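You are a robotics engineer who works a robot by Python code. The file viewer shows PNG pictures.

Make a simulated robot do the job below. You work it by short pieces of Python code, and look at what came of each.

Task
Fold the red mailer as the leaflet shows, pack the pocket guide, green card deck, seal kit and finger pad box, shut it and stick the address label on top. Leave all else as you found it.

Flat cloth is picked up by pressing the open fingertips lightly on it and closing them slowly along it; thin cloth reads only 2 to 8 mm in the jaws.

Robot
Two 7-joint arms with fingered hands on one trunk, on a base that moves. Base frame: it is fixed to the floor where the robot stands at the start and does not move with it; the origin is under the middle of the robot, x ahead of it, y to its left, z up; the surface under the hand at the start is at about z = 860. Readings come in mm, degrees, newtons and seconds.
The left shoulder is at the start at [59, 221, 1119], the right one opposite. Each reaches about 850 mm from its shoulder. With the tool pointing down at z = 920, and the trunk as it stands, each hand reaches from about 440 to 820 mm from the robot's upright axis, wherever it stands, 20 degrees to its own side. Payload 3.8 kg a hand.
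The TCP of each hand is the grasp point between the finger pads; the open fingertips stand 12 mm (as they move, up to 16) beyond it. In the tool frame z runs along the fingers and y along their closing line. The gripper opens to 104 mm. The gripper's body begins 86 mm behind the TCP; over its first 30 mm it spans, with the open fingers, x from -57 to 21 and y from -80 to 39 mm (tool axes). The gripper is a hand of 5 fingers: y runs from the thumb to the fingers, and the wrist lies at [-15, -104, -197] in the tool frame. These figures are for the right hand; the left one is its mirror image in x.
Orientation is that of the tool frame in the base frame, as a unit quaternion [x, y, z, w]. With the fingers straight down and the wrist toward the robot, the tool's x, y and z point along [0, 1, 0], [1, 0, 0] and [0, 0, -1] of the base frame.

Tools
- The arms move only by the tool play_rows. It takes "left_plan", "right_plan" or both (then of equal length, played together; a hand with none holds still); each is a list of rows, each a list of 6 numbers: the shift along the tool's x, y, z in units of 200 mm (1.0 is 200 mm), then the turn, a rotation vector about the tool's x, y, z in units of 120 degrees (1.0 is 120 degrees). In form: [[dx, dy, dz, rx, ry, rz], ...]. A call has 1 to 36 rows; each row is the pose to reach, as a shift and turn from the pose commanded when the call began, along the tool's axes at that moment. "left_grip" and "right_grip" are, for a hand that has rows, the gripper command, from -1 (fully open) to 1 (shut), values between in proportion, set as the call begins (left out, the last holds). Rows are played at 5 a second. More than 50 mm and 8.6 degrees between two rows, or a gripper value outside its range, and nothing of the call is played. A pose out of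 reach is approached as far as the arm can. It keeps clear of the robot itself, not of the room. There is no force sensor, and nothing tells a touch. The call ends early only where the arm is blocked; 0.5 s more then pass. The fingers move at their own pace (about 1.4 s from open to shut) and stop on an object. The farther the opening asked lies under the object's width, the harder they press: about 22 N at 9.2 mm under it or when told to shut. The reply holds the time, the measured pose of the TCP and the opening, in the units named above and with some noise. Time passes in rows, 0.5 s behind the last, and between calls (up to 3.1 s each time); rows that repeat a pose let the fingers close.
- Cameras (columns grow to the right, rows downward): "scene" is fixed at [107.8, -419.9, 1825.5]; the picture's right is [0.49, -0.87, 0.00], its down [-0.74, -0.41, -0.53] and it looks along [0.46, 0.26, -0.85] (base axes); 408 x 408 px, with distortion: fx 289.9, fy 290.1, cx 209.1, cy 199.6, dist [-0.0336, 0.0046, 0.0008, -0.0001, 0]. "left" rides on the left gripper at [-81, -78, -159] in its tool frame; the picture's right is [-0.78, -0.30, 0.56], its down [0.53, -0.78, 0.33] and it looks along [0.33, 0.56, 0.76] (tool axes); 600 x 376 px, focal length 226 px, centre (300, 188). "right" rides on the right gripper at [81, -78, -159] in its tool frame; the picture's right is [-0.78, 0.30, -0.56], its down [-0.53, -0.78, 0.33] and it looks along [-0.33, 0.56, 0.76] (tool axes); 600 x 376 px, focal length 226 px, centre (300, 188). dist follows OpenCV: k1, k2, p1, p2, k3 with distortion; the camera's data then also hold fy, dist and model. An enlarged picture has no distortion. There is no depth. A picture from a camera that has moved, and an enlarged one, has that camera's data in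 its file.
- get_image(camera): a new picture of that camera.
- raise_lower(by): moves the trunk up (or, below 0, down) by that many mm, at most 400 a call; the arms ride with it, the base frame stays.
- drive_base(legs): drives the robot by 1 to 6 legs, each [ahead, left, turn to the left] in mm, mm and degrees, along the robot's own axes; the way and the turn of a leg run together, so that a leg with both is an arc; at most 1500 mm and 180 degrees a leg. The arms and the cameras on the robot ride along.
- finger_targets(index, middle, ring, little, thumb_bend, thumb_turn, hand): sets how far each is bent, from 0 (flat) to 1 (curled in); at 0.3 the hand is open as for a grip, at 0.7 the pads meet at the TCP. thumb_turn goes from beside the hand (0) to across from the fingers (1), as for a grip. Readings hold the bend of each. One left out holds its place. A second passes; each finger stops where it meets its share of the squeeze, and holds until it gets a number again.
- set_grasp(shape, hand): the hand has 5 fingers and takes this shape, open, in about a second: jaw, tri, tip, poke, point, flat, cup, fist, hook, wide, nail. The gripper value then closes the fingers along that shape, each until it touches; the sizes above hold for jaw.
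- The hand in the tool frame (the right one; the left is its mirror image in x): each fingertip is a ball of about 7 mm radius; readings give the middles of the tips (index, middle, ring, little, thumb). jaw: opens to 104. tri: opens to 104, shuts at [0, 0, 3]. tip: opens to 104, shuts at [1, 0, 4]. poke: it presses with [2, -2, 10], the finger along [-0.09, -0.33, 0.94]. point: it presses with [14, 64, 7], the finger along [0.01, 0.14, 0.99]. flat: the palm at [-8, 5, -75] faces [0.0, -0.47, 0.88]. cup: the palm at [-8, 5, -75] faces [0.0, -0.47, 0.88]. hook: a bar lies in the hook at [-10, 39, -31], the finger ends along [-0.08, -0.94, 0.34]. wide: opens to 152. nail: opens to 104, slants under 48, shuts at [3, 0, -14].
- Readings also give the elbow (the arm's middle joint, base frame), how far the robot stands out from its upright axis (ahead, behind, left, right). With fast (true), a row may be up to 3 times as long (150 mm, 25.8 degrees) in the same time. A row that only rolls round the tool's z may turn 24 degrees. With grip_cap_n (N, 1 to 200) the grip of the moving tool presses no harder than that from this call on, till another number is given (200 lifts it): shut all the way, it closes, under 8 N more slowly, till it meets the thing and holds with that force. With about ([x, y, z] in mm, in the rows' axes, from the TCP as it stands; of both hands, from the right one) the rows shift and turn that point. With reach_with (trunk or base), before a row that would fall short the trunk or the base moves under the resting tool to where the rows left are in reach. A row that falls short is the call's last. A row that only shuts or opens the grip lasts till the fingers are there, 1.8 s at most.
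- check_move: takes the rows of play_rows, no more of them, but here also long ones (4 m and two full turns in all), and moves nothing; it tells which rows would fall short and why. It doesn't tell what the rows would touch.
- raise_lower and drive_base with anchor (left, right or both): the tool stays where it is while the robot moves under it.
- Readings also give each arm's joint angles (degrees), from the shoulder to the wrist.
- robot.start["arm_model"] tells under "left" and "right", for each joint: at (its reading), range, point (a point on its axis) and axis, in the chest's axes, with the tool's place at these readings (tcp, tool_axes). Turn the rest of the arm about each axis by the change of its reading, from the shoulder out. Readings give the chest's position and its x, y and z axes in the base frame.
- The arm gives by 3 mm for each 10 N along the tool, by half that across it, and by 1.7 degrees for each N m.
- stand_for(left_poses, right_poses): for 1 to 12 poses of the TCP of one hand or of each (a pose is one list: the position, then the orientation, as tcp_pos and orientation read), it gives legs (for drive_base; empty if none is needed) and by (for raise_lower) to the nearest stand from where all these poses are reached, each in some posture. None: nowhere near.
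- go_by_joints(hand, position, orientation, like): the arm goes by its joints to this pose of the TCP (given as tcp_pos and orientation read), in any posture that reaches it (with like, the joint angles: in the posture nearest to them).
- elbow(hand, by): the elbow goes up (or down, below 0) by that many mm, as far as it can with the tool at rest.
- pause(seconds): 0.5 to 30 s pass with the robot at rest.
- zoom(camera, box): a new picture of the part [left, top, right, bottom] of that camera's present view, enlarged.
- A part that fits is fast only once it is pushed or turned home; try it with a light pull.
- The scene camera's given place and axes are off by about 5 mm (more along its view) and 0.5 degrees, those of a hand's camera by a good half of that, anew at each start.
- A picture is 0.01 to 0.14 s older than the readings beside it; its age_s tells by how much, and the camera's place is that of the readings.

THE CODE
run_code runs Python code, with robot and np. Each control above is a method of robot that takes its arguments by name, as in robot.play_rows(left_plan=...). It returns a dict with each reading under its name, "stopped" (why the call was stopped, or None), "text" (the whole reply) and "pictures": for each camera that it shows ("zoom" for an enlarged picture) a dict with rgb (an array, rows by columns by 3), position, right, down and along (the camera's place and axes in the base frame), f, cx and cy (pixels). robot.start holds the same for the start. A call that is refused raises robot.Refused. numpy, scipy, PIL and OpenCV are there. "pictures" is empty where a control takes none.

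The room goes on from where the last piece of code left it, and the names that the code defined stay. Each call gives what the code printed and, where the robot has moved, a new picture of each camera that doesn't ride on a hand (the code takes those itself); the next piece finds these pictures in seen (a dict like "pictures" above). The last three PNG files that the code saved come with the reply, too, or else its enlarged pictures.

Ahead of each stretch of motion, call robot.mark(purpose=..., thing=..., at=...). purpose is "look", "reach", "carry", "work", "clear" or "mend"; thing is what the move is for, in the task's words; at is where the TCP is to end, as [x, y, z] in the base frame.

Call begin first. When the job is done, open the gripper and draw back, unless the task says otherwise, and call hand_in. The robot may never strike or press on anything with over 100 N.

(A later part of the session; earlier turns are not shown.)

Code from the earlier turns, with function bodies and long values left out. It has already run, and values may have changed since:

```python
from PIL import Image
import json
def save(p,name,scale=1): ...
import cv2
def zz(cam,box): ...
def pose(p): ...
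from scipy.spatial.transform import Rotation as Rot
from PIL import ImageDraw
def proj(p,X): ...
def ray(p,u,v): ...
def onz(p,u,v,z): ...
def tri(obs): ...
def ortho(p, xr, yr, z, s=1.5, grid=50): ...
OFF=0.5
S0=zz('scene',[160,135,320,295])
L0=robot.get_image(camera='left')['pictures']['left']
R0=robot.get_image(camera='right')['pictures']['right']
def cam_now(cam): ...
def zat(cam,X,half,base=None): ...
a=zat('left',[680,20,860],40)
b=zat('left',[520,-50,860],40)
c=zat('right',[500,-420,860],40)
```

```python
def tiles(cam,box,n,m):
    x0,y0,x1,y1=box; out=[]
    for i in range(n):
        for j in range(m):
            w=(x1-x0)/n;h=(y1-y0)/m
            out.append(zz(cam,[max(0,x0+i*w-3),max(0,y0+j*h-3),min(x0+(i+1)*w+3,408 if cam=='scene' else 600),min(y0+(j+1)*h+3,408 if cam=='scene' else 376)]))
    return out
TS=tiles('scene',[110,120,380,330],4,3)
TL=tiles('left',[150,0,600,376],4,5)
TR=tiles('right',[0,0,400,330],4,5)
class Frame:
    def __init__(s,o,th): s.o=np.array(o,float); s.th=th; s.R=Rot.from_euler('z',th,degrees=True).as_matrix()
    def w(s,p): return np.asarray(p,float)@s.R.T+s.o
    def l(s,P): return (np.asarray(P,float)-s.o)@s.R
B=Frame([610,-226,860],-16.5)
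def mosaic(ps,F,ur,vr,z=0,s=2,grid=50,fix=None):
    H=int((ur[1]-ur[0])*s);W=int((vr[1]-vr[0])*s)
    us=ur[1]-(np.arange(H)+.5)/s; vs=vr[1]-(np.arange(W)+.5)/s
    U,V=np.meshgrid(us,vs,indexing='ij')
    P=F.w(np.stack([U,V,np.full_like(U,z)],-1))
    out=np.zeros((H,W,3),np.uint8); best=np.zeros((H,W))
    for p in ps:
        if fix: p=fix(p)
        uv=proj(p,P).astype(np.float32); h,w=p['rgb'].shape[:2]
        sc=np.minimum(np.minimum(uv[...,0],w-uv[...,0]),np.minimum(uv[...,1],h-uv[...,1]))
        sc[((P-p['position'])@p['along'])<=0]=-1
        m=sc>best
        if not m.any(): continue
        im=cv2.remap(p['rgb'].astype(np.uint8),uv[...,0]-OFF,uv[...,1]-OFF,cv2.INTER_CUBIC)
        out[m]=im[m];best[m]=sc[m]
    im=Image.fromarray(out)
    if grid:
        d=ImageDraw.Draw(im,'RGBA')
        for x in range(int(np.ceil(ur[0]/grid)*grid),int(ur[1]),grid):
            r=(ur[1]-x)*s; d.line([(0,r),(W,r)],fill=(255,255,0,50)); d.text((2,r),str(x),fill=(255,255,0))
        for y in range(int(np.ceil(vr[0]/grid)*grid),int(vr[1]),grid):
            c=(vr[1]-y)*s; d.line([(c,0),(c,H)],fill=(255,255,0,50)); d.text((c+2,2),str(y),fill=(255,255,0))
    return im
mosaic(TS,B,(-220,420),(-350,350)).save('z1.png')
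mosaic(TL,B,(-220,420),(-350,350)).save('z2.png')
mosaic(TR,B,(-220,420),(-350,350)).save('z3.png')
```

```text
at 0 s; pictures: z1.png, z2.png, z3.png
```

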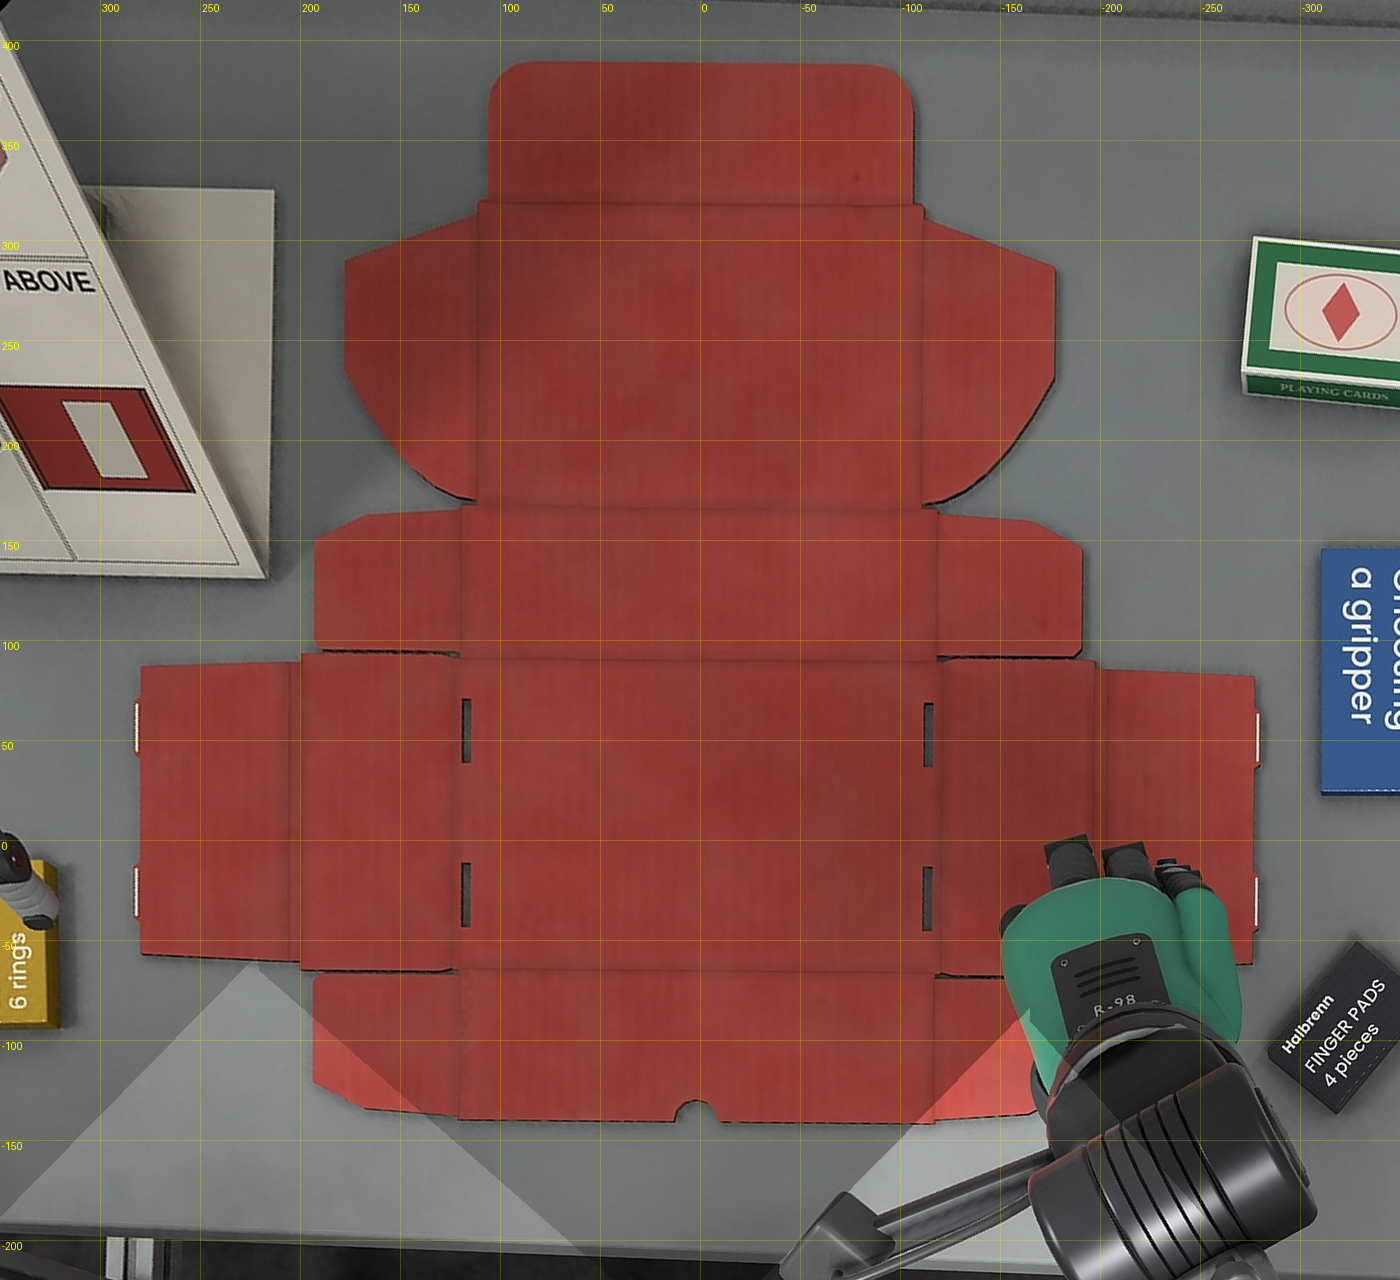

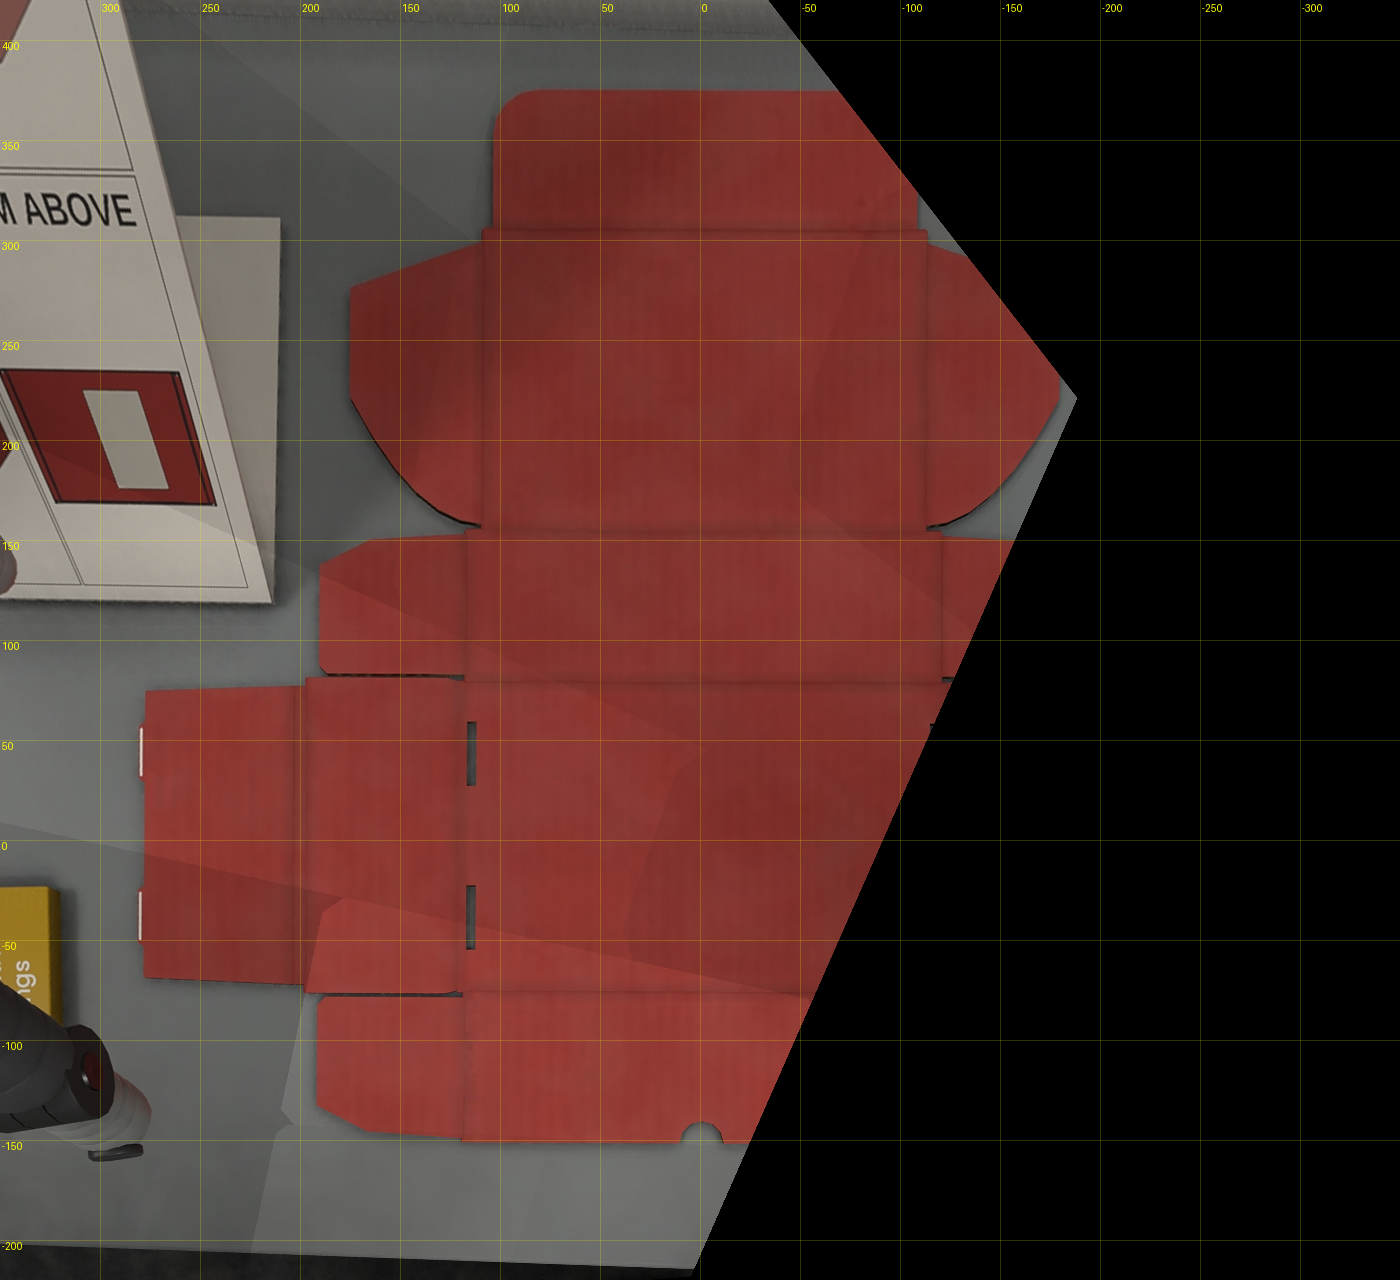

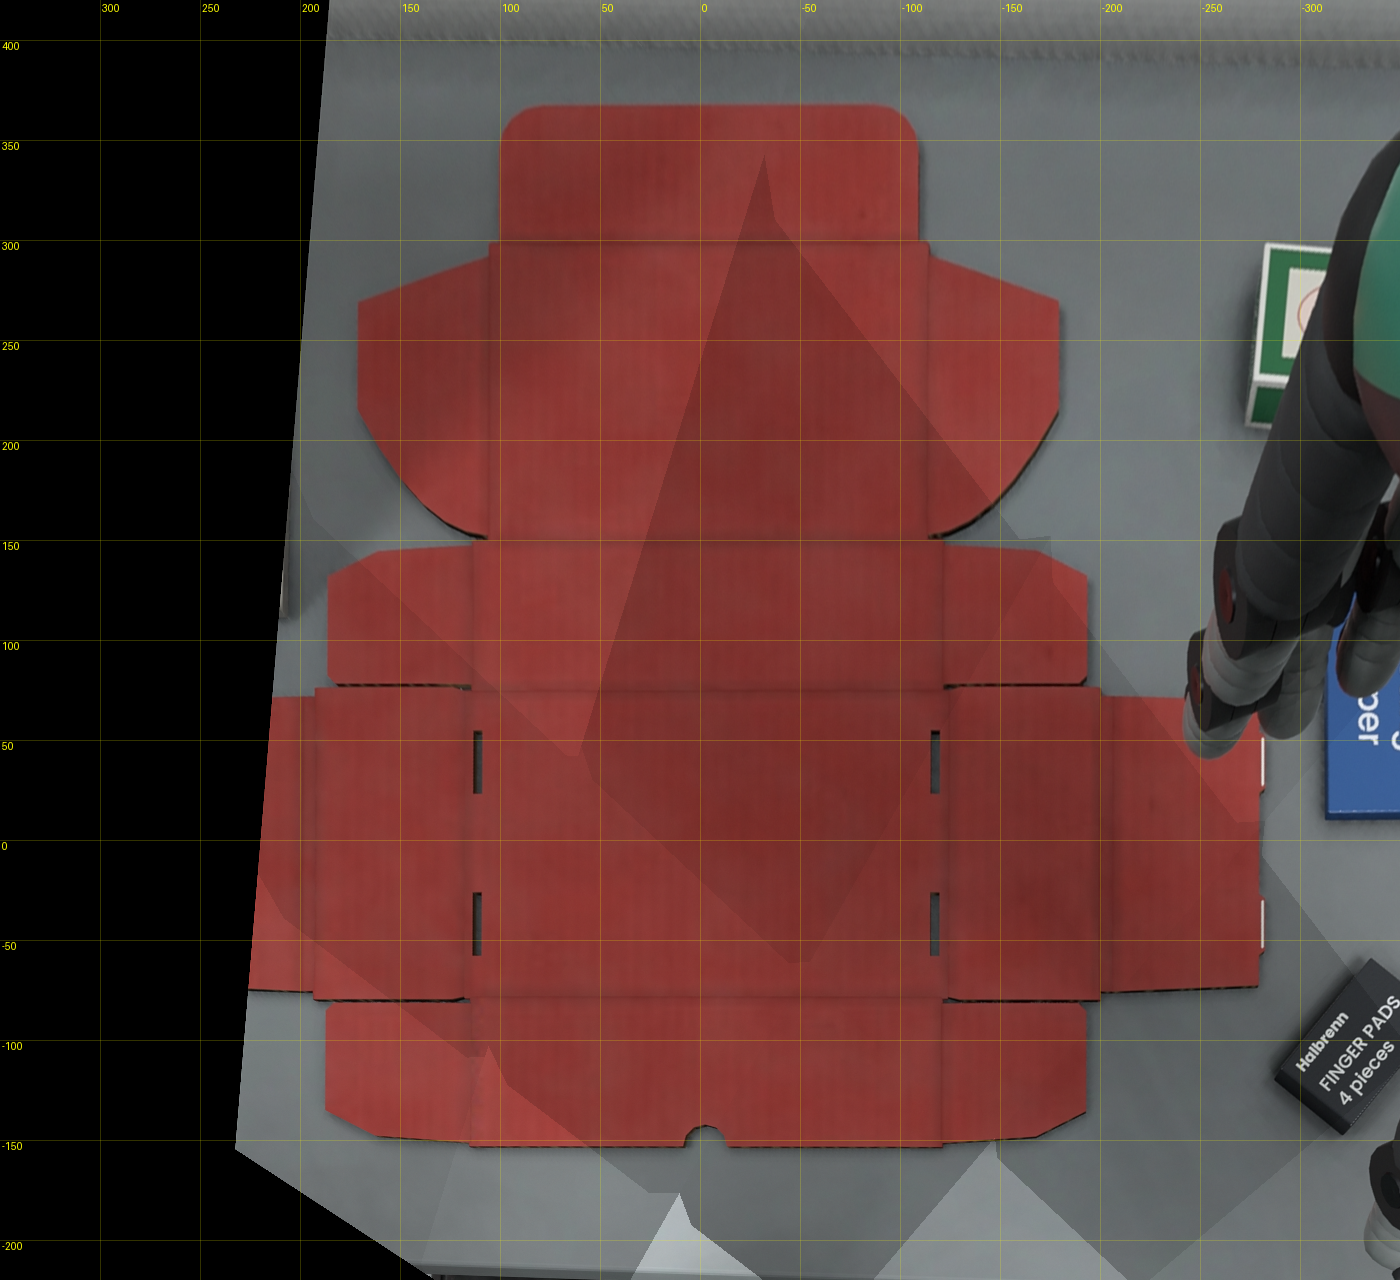

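```python
st=robot.start
def TF(r,h):
    return np.array(r[h+'_tcp_pos'],float),Rot.from_quat(r[h+'_orientation']).as_matrix()
def tips(r,h):
    p,R=TF(r,h); return np.array(r[h+'_fingertips'])@R.T+p
tl=tips(st,'left'); tr=tips(st,'right')
a=zat('left',tl[4],32); b=zat('left',tl[0],32); c=zat('right',tr[4],32); d=zat('right',tr[0],32)
def mark(p,pts,scale=1,r=4,col=(0,255,255)):
    im=Image.fromarray(np.clip(p['rgb'].astype(float)*1.0,0,255).astype(np.uint8)).resize((int(p['rgb'].shape[1]*scale),int(p['rgb'].shape[0]*scale)),Image.LANCZOS)
    dr=ImageDraw.Draw(im)
    for X in pts:
        X=np.array(X,float); u,v=proj(p,X)*scale
        dist=(X-p['position'])@p['along']
        if dist<=0: continue
        rr=r*p['f']/dist*scale
        dr.ellipse([u-rr,v-rr,u+rr,v+rr],outline=col)
    return im
def gam(im,g=0.6):
    return Image.fromarray((255*(np.asarray(im)/255.)**g).astype(np.uint8))
def grid(ims,n):
    w=max(i.width for i in ims);h=max(i.height for i in ims)
    o=Image.new('RGB',(w*n,h*((len(ims)+n-1)//n)))
    for k,i in enumerate(ims): o.paste(i,((k%n)*w,(k//n)*h))
    return o
gam(grid([mark(a,tl,1.2,7),mark(b,tl,1.2,7),mark(c,tr,1.2,7),mark(d,tr,1.2,7)],2)).save('z1.png')
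e=zat('scene',tl[4]*0.5+tl[0]*.5,30); gam(mark(e,tl,2.4,7)).save('z2.png')
print(json.dumps(st['arm_model'],default=lambda o:o.tolist()))
```

```text
{"left": {"at": [112.56, 15.39, -77.73, 80.88, -113.97, 91.29, -117.34], "range": [[-66.0, 170.0], [-23.0, 147.0], [-147.0, 147.0], [2.0, 144.0], [-164.0, 164.0], [-115.0, 115.0], [-172.0, 172.0]], "point": [[39.7, 152.2, 0.2], [39.7, 221.2, 0.2], [117.7, 244.5, 32.6], [304.4, 270.8, 117.0], [360.8, 189.8, 163.3], [427.1, -8.3, 241.5], [467.2, -8.3, 203.9]], "axis": [[0.0, -1.0, 0.0001], [-0.3839, 0.0001, 0.9234], [-0.8903, -0.2654, -0.3701], [0.4272, -0.205, -0.8806], [-0.297, 0.8881, -0.3508], [0.6068, 0.4592, 0.6487], [-0.7303, 0.0001, 0.6831]], "slides": [false, false, false, false, false, false, false], "tcp": [563.9, -23.3, 65.2], "tool_axes": [[0.0001, 1.0, -0.0001], [0.9851, -0.0001, 0.1722], [0.1722, -0.0001, -0.9851]]}, "right": {"at": [63.68, 132.72, -35.15, 131.28, 116.93, -56.26, 13.3], "range": [[-66.0, 170.0], [-23.0, 147.0], [-147.0, 147.0], [2.0, 144.0], [-164.0, 164.0], [-115.0, 115.0], [-172.0, 172.0]], "point": [[39.7, -152.0, 0.2], [39.7, -221.0, 0.2], [-13.6, -285.4, 26.6], [-115.9, -447.1, 104.2], [-14.4, -451.0, 143.7], [199.4, -408.3, 190.9], [239.5, -408.3, 153.4]], "axis": [[0.0, -1.0, 0.0001], [-0.4432, -0.0001, -0.8964], [-0.6081, -0.7347, 0.3007], [-0.2834, 0.5548, 0.7823], [0.9585, 0.1912, 0.2116], [0.1571, -0.9732, 0.168], [0.7303, -0.0001, -0.6831]], "slides": [false, false, false, false, false, false, false], "tcp": [336.2, -393.3, 14.6], "tool_axes": [[0.0, 1.0, -0.0001], [0.9851, 0.0, 0.1722], [0.1722, -0.0001, -0.9851]]}}
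at 0 s; pictures: z1.png, z2.png
```

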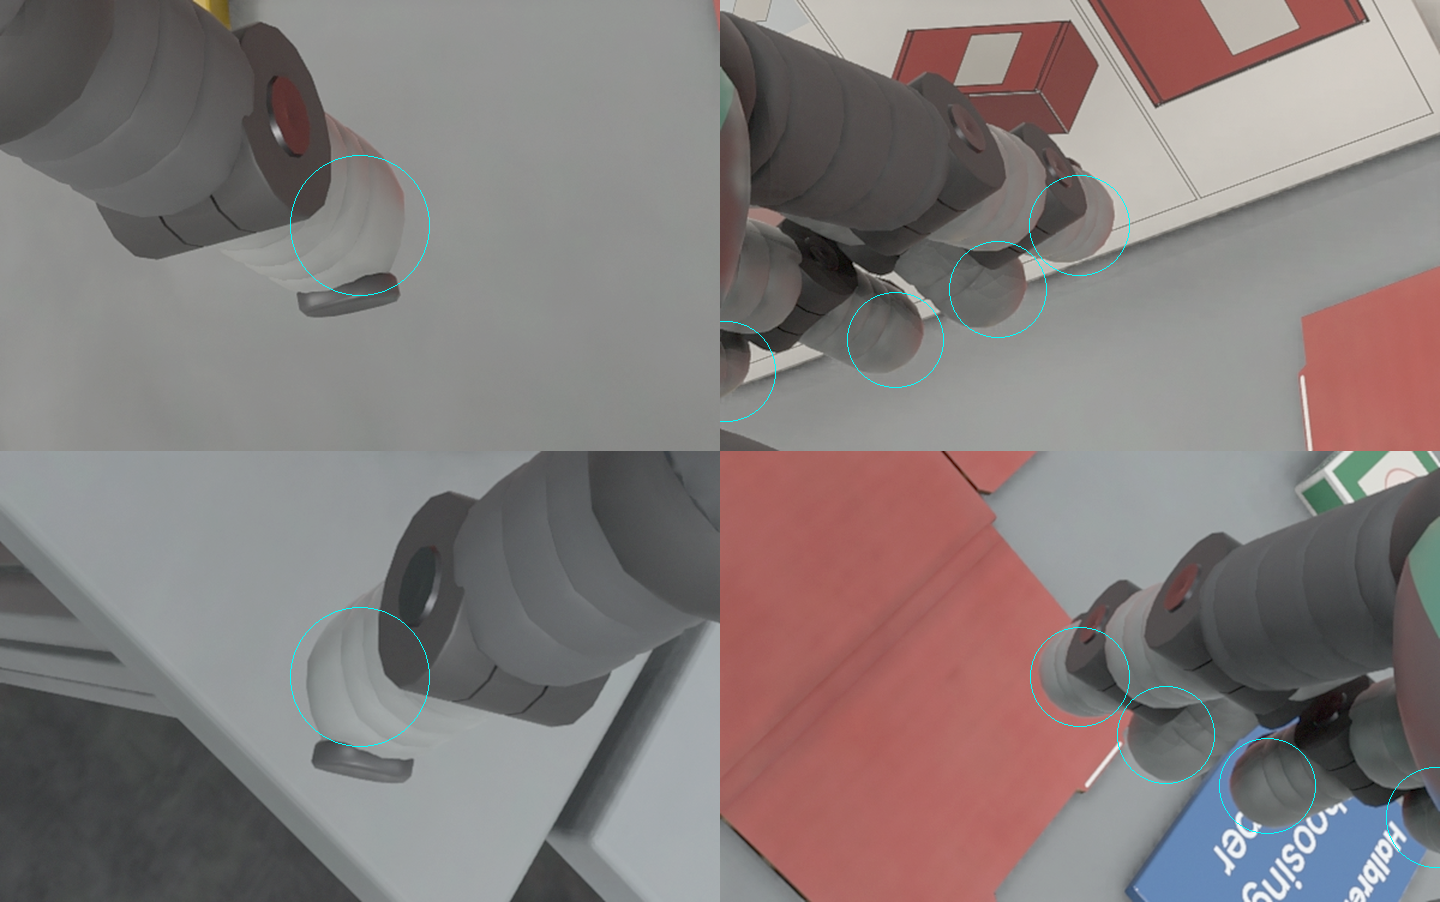

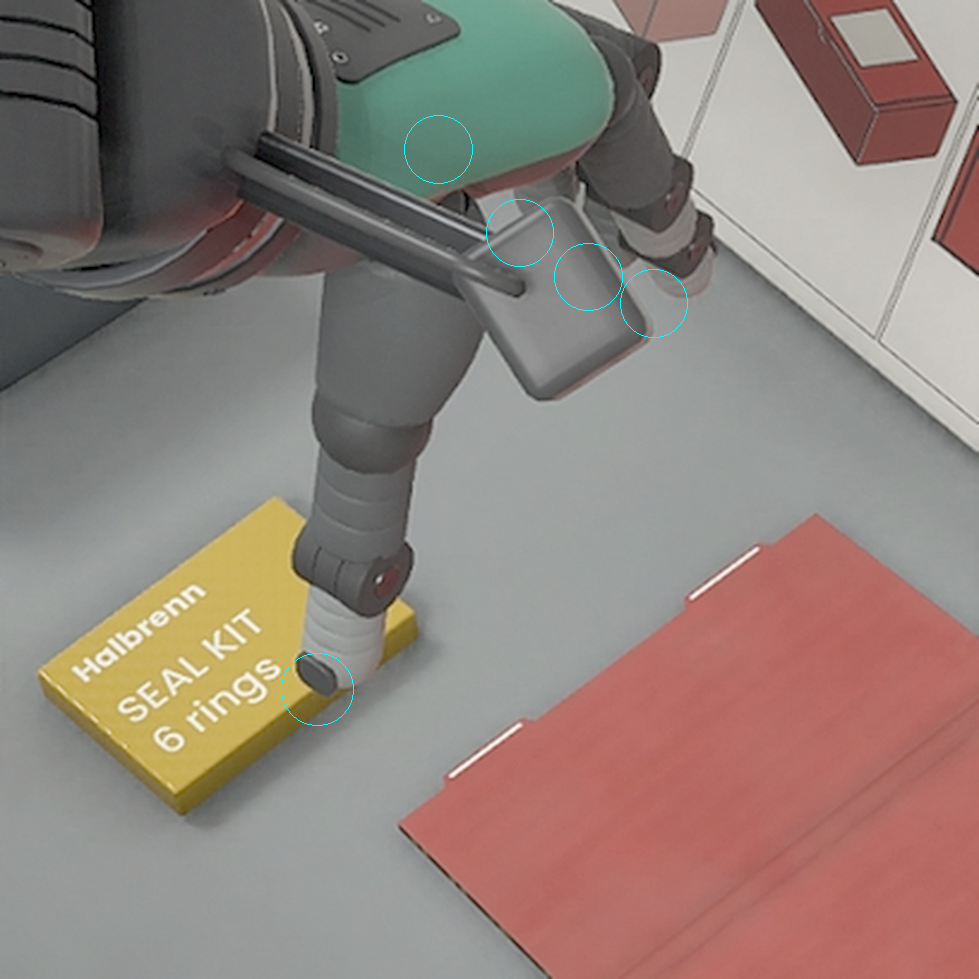

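```python
from scipy.optimize import least_squares
obs={
'slotLB':{'scene':(466.5,730.5),'left':(471.5,753.5),'right':(477.5,762)},
'slotLF':{'scene':(466,895),'left':(471,917),'right':(477,924)},
'slotRB':{'scene':(928.5,735),'right':(935,762)},
'slotRF':{'scene':(927.5,899),'right':(934.5,924)},
'lfFar':{'scene':(345,261),'left':(350,288),'right':(358,302)},
'lfNear':{'scene':(345,369),'left':(350,398),'right':(358,409)},
'rfFar':{'scene':(1055,267),'right':(1059,301)},
'lidL':{'scene':(478,200),'left':(482,229),'right':(489,242)},
'lidR':{'scene':(924,205),'left':(927,230),'right':(929,242)},
'earLB':{'scene':(315,539),'left':(320,565),'right':(328,576)},
'earLF':{'scene':(313,1082),'left':(317,1105),'right':(325,1109)},
'frontL':{'scene':(458,1119),'left':(462,1142),'right':(470,1146)},
'frontR':{'scene':(935,1122),'right':(942,1146)},
'sideL':{'scene':(301,969),'left':(304,993),'right':(314,999)},
'inLfar':{'scene':(141,666),'left':(146,691)},
'inLnear':{'scene':(140,954),'left':(144,977)},
'inRnear':{'scene':(1252,963),'right':(1258,986)},
'earRB':{'scene':(1083,548),'right':(1087,576)},
}
base={'scene':S0,'left':L0,'right':R0}
def camR(p): return np.stack([p['right'],p['down'],p['along']],1)
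def apply(p,c):
    q=dict(p); R=camR(p); 
    q['position']=p['position']+R@c[:3]
    R2=R@Rot.from_rotvec(np.radians(c[3:])).as_matrix()
    q['right'],q['down'],q['along']=R2.T
    return q
O=[]
for k,o in obs.items():
    for cam,(c_,r_) in o.items():
        P=B.w([420-r_/2,350-c_/2,0]); O.append((k,cam,base[cam],proj(base[cam],P)))
names=list(obs)
KN=[('left',b,np.array([972-720,278])/1.2,tl[1]),('left',b,np.array([878-720,330])/1.2,tl[2]),('left',a,np.array([340,224])/1.2,tl[4]),
    ('right',d,np.array([1174-720,735-451])/1.2,tr[1]),('right',d,np.array([1273-720,786-451])/1.2,tr[2]),('right',c,np.array([368,682-451])/1.2,tr[4]),
    ('scene',e,np.array([343,657])/2.4,tl[4]),('scene',e,np.array([683,268])/2.4,tl[0])]
cams=['scene','left','right']
def res(x):
    C={n:x[6*i:6*i+6] for i,n in enumerate(cams)}; z0=x[18]; X=x[19:].reshape(-1,3); r=[]
    for k,cam,p,uv in O:
        P=X[names.index(k)]; q=apply(p,C[cam]); dist=np.linalg.norm(P-q['position'])
        r+=list((proj(q,P)-uv)*dist/q['f']/0.4)
    for cam,p,uv,P in KN:
        q=apply(p,C[cam]); dist=np.linalg.norm(P-q['position'])
        r+=list((proj(q,P)-uv)*dist/q['f']/(1.0 if cam!='scene' else 1.5))
    r+=list(C['scene']/[4,4,7,.4,.4,.4])+list(C['left']/[2,2,3,.3,.3,.3])+list(C['right']/[2,2,3,.3,.3,.3])
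    for k,P in zip(names,X): r.append((P[2]-z0)/(0.3 if k.startswith('slot') else 2.0))
    r.append((z0-862)/5)
    return np.array(r)
x0=np.r_[np.zeros(18),862,np.array([B.w([420-list(o.values())[-1][1]/2,350-list(o.values())[-1][0]/2,2]) for o in obs.values()]).ravel()]
sol=least_squares(res,x0)
print(sol.cost,sol.x[:18].reshape(3,6),sol.x[18])
for k,P in zip(names,sol.x[19:].reshape(-1,3)): print(k,B.l(P))
CAL={n:sol.x[6*i:6*i+6] for i,n in enumerate(cams)}
cov=np.linalg.inv(sol.jac.T@sol.jac); print(np.sqrt(np.diag(cov))[18:25])
```

```text
11.373991196578503 [[ 0.15  0.6  -1.79 -0.45 -0.34  0.07]
 [ 2.73  2.01  2.13  0.19 -0.1   0.04]
 [-0.61 -0.26  0.09  0.03  0.    0.25]] 858.3169411870368
slotLB [ 42.55 113.89  -1.66]
slotLF [-39.05 114.33  -1.66]
slotRB [  41.05 -116.44   -1.66]
slotRF [ -40.43 -115.95   -1.66]
lfFar [275.25 173.99  -1.85]
lfNear [221.47 174.31  -2.23]
rfFar [ 273.21 -179.41   -1.95]
lidL [305.85 108.14  -2.53]
lidR [ 304.06 -114.05   -2.31]
earLB [137.07 189.32  -1.81]
earLF [-132.23  190.82   -1.28]
frontL [-150.63  118.77   -2.38]
frontR [-151.59 -119.44   -2.15]
sideL [-76.18 197.31  -2.27]
inLfar [ 74.13 275.95  -1.57]
inLnear [-68.39 277.57  -2.56]
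inRnear [ -72.22 -278.1    -1.41]
earRB [ 134.01 -193.28   -1.56]
[2.07 1.53 0.78 2.08 1.23 0.78 2.07]
at 0 s; pictures: none, as the robot has not moved
```

```python
def fixer(cam): return lambda p: apply(p,CAL[cam])
ZT=856.7
c0=B.w([1.03,-1.04,0]); B=Frame([c0[0],c0[1],ZT],-16.86); print(B.o)
TS2=tiles('scene',[90,100,408,380],5,4)
TR2=tiles('right',[0,0,450,376],4,5)
mosaic(TS2,B,(-280,420),(-480,620),s=1.4,fix=fixer('scene')).save('z1.png')
mosaic(TL,B,(-280,420),(-480,620),s=1.4,fix=fixer('left')).save('z2.png')
mosaic(TR2,B,(-280,420),(-480,620),s=1.4,fix=fixer('right')).save('z3.png')
```

```text
[ 610.69 -227.29  856.7 ]
at 0 s; pictures: z1.png, z2.png, z3.png
```

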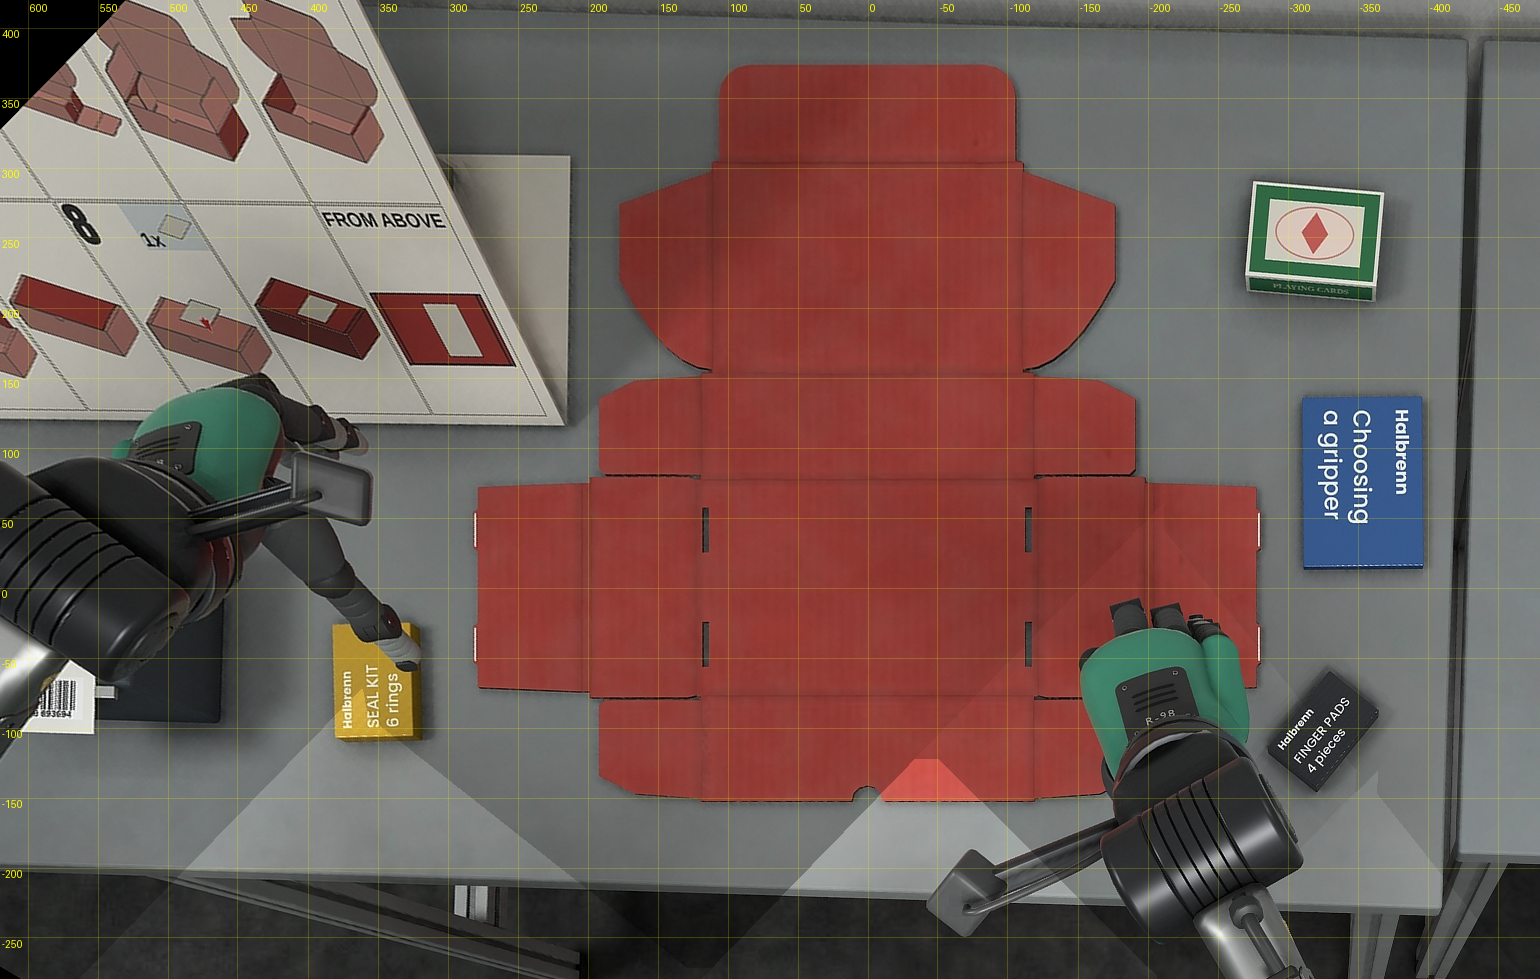

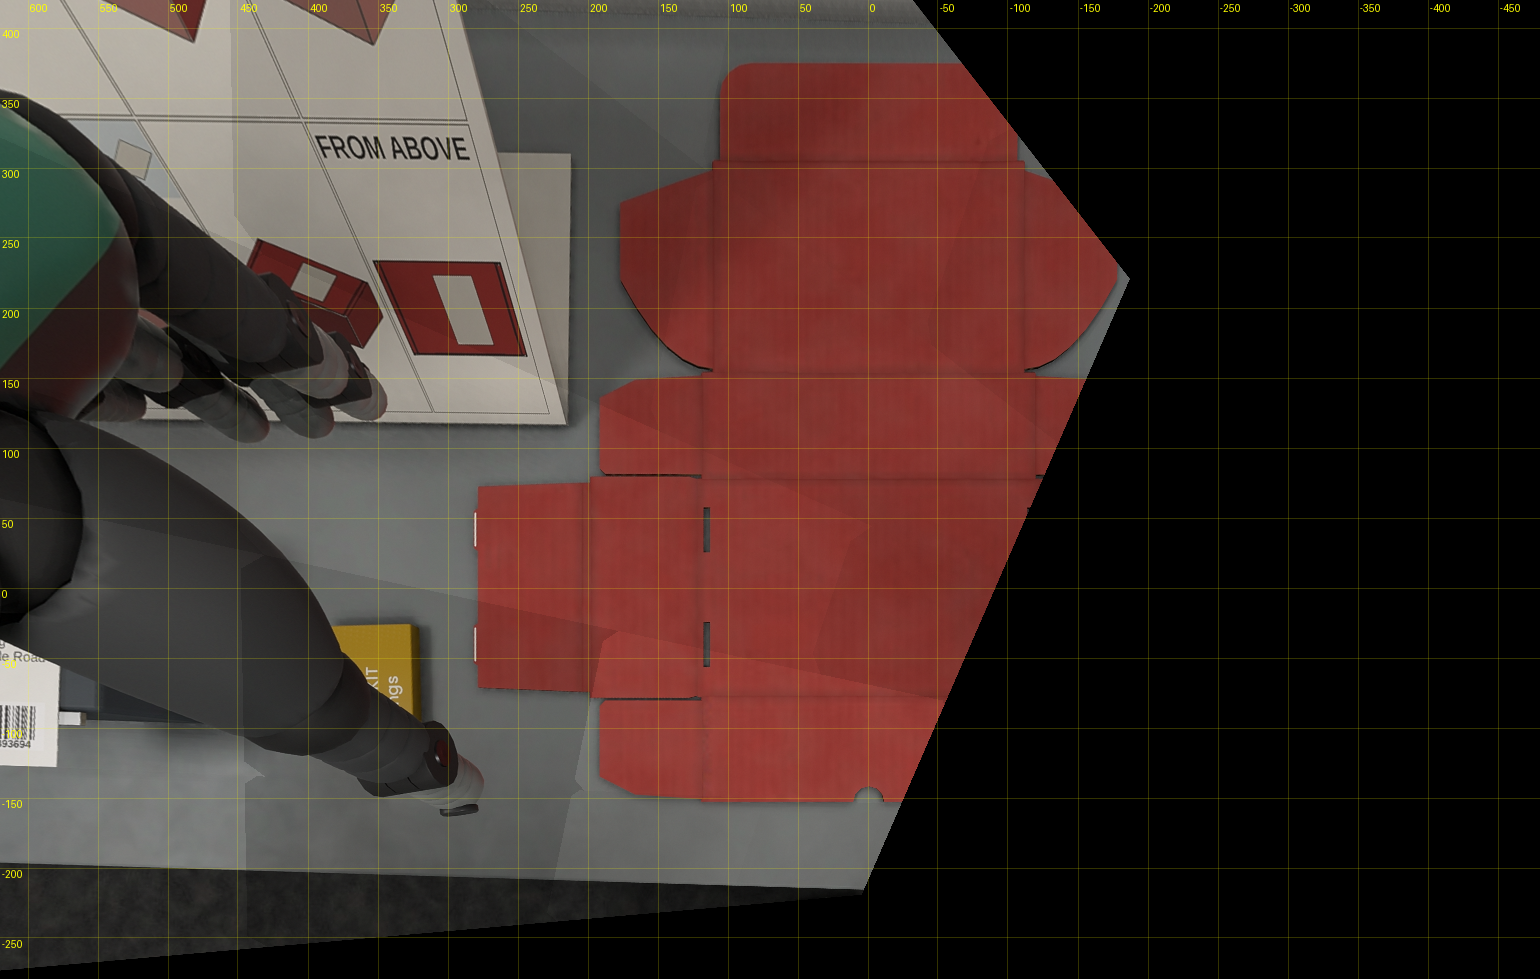

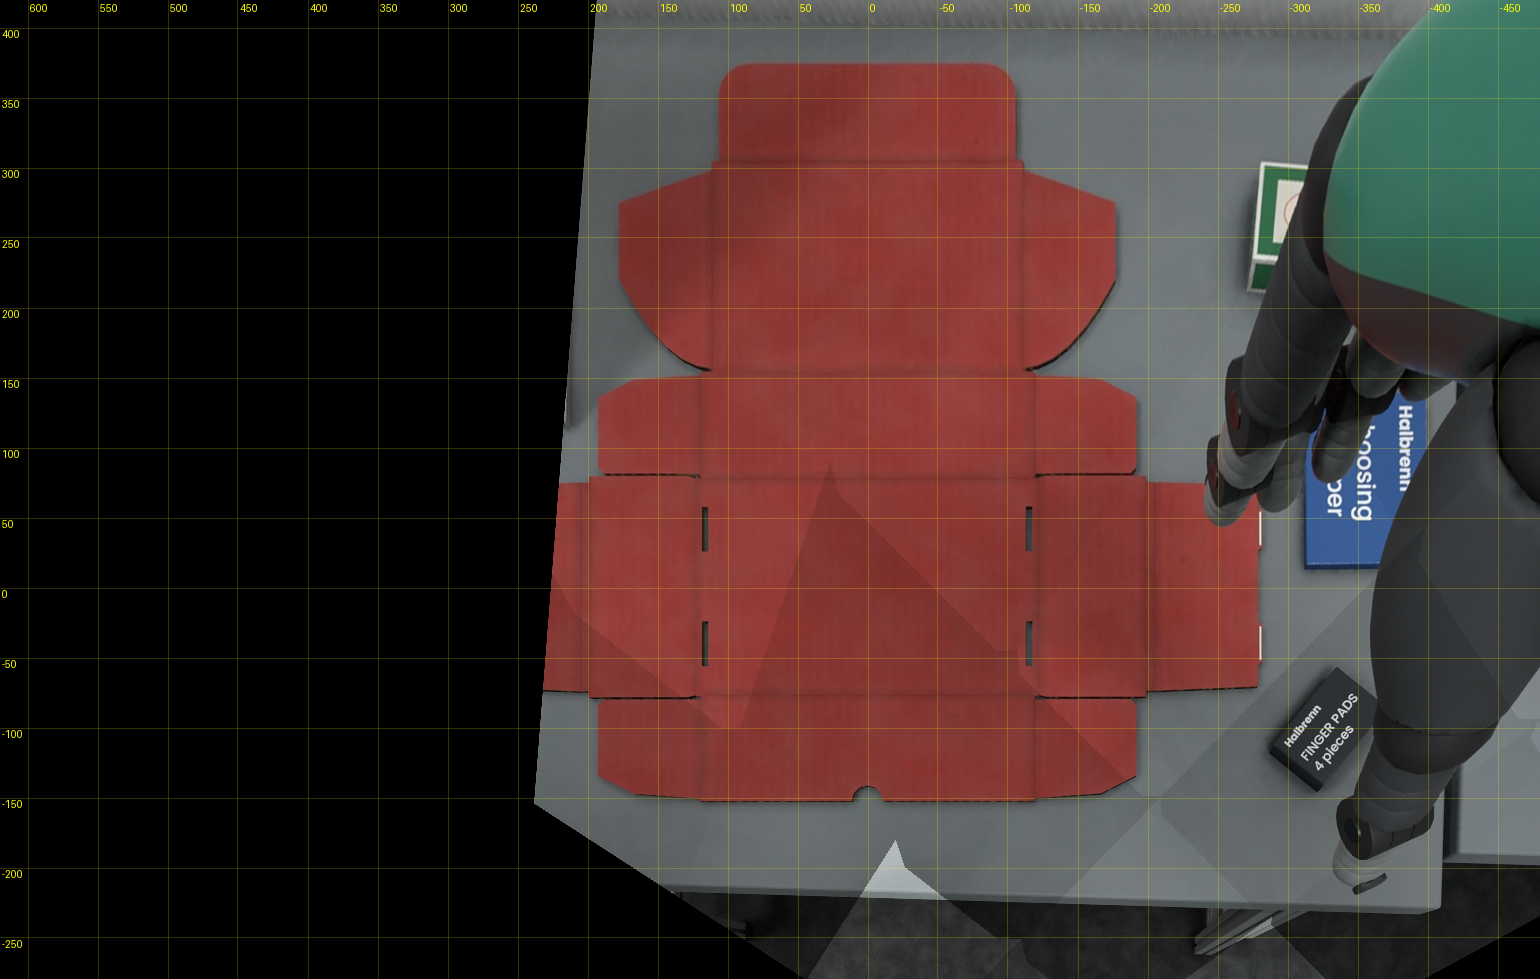

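```python
e0=B.w([-215.2,0,0]); T=Frame([e0[0],e0[1],ZT],-18.66); print('T',T.o,'blank in T',T.l(B.o),'robot in T',T.l([-1,3.6,ZT]))
AM=st['arm_model']
def fk(h,q):
    m=AM[h]; R=np.eye(3); t=np.zeros(3); pts=[]
    for i in range(7):
        a=np.array(m['axis'][i],float); a/=np.linalg.norm(a); p=np.array(m['point'][i],float)
        pts.append(R@p+t)
        Ri=Rot.from_rotvec(a*np.radians(q[i]-m['at'][i])).as_matrix()
        t=t+R@(p-Ri@p); R=R@Ri
    return R@np.array(m['tcp'])+t, R@np.array(m['tool_axes']).T, np.array(pts)
def chest(r): return np.array(r['chest position'],float), np.array(r['chest axes'],float).T
def ik(h,p,R,ch,q0,w=0.002):
    cp,cR=ch; pl=cR.T@(p-cp); Rl=cR.T@R; rng=np.array(AM[h]['range'],float)
    def f(q):
        a,b,_=fk(h,q); return np.r_[(a-pl),Rot.from_matrix(b@Rl.T).as_rotvec()*200,(q-q0)*w*10]
    q0=np.clip(np.array(q0,float),rng[:,0]+2.1,rng[:,1]-2.1)
    s=least_squares(f,q0,bounds=(rng[:,0]+2,rng[:,1]-2),max_nfev=40)
    return s.x,np.linalg.norm(s.fun[:6])
R_DOWN=np.array([[0,1,0],[1,0,0],[0,0,-1.]]).T
def ori(F,yaw=0,pitch=0,roll=0):
    # yaw: heading of the tool's y; pitch>0: fingers point forward (toward tool y); roll about the heading (>0: fingertips swing left)
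    return F.R@Rot.from_euler('z',yaw,degrees=True).as_matrix()@Rot.from_euler('x',roll,degrees=True).as_matrix()@Rot.from_euler('y',-pitch,degrees=True).as_matrix()@R_DOWN
print(ori(Frame([0,0,0],0),0,30))
for h in ('left','right'):
    a,b,pts=fk(h,st[h+'_joint angles']); cp,cR=chest(st); print(cR@a+cp, (pts@cR.T+cp).round())
# posture survey for a stand 500 mm from the table edge
def ch_at(u,v,head=0,dz=0,bow=9.9):
    Rz=T.R@Rot.from_euler('z',head,degrees=True).as_matrix()
    return T.w([u,v,0])*[1,1,0]+Rz@[20,0,1126.4+dz], Rz@Rot.from_euler('y',bow,degrees=True).as_matrix()
for dz in (0,100):
  ch=ch_at(-480,15,dz=dz)
  for nm,h,p,o in [('drag0','left',[160,7,12],(-20,0)),('drag1','left',[-10,19,12],(-20,0)),('hold','left',[45,50,12],(-80,10)),('front0','right',[-100,-30,-10],(30,10)),('front1','right',[-20,-30,60],(30,-10)),('scoop','right',[260,-120,70],(90,-20)),('side0','right',[-30,-270,0],(50,-20))]:
    q,err=ik(h,T.w(p),ori(T,*o),ch,np.array(st[h+'_joint angles'])); print(dz,nm,q.round(),round(err,1))
```

```text
T [ 404.74 -164.87  856.7 ] blank in T [215.09   6.76   0.  ] robot in T [-438.32   29.8     0.  ]
[[ 0.    0.87  0.5 ]
 [ 1.    0.    0.  ]
 [ 0.    0.5  -0.87]]
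[ 586.25  -22.6  1094.18] [[  59.  153. 1120.]
 [  59.  222. 1120.]
 [ 141.  245. 1138.]
 [ 339.  272. 1190.]
 [ 403.  191. 1225.]
 [ 482.   -8. 1291.]
 [ 515.   -8. 1247.]]
[ 353.19 -392.45 1083.07] [[  59. -151. 1120.]
 [  59. -220. 1120.]
 [  11. -285. 1155.]
 [ -77. -446. 1249.]
 [  30. -450. 1270.]
 [ 249. -407. 1280.]
 [ 282. -407. 1236.]]
0 drag0 [  92.   21.  -88.   77. -122.   59. -137.] 0.0
0 drag1 [  92.   37.  -92.  120. -133.   72. -111.] 0.0
0 hold [ 128.   29. -145.   95. -162.  -27. -103.] 18.7
0 front0 [ 53.  54. -68. 142.  24. -70.  54.] 9.0
0 front1 [-45. 145.  55. 118.  87. -47.  53.] 0.0
0 scoop [-64. 145.  66.  69. 122. -52. -66.] 111.1
0 side0 [ 65.  72. -58. 112.  84. -76. -14.] 0.0
100 drag0 [  84.   18.  -93.   70. -128.   49. -134.] 0.0
100 drag1 [  83.   35.  -99.  113. -147.   64. -106.] 0.0
100 hold [ 115.   24. -145.   87. -162.  -24. -109.] 1.3
100 front0 [ 30.  51. -64. 133.   5. -58.  50.] 0.0
100 front1 [-63. 145.  56. 115.  66. -46.  61.] 0.1
100 scoop [ 90.  -0. -48.  11.  63. -74. -84.] 53.0
100 side0 [ 57.  69. -64. 106.  77. -64. -16.] 0.0
at 0 s; pictures: none, as the robot has not moved
```

```python
fL,fR,fS=fixer('left'),fixer('right'),fixer('scene')
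pL,RL=TF(st,'left')
def tool(X): return RL.T@(X-pL)
for nm,(pa,ua),(ub) in [('thumbIP',(a_:=zat('left',tl[4],32),(290,115)),(383,580)),('PIP',(b_:=zat('left',tl[0],32),(248,130)),(675,187)),('DIP',(b_,(335,168)),(700,238)),('nail',(a_,(348,297)),(316,674))]:
    X,er=tri([(fL(pa),ua[0]/1.2,ua[1]/1.2),(fS(e),ub[0]/2.4,ub[1]/2.4)]); print(nm,tool(X),np.round(er,1))
def onplane_tool(p,u,v,x):
    d=RL.T@ray(p,u,v); o=tool(p['position']); return o+d*(x-o[0])/d[0]
print('MCP',onplane_tool(fS(e),645/2.4,72/2.4,-16))
print('thumb mcp',onplane_tool(fS(e),370/2.4,425/2.4,0),'thumb root',onplane_tool(fS(e),400/2.4,290/2.4,0))
g=zz('scene',[95,95,205,205]); 
pts=[pL+RL@np.array(x) for x in ([-81,-78,-159],[15,-104,-197],[15,-70,-152],[15,-40,-120],[15,0,-90])]
gam(mark(fS(g),pts,2.4,10)).save('z1.png')
g=zz('scene',[185,230,295,340]); pR,RR=TF(st,'right')
pts=[pR+RR@np.array(x) for x in ([81,-78,-159],[-15,-104,-197],[-15,-70,-152],[-15,-40,-120],[-15,0,-90])]
gam(mark(fS(g),pts,2.4,10)).save('z2.png')
g=zz('scene',[0,130,240,408]); gam(mark(fS(g),[],2.4,10)).save('z3.png')
```

```text
thumbIP [ -8.29 -51.71 -16.48] [0.7 0.7]
PIP [-10.25  54.11 -26.34] [0.9 0.9]
DIP [-8.75 62.52 -2.49] [0.7 0.7]
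nail [  2.22 -65.01   4.22] [0.2 0.2]
MCP [-16.    39.35 -75.72]
thumb mcp [  0.   -38.35 -44.28] thumb root [  0.   -22.98 -66.99]
at 0 s; pictures: z1.png, z2.png, z3.png
```

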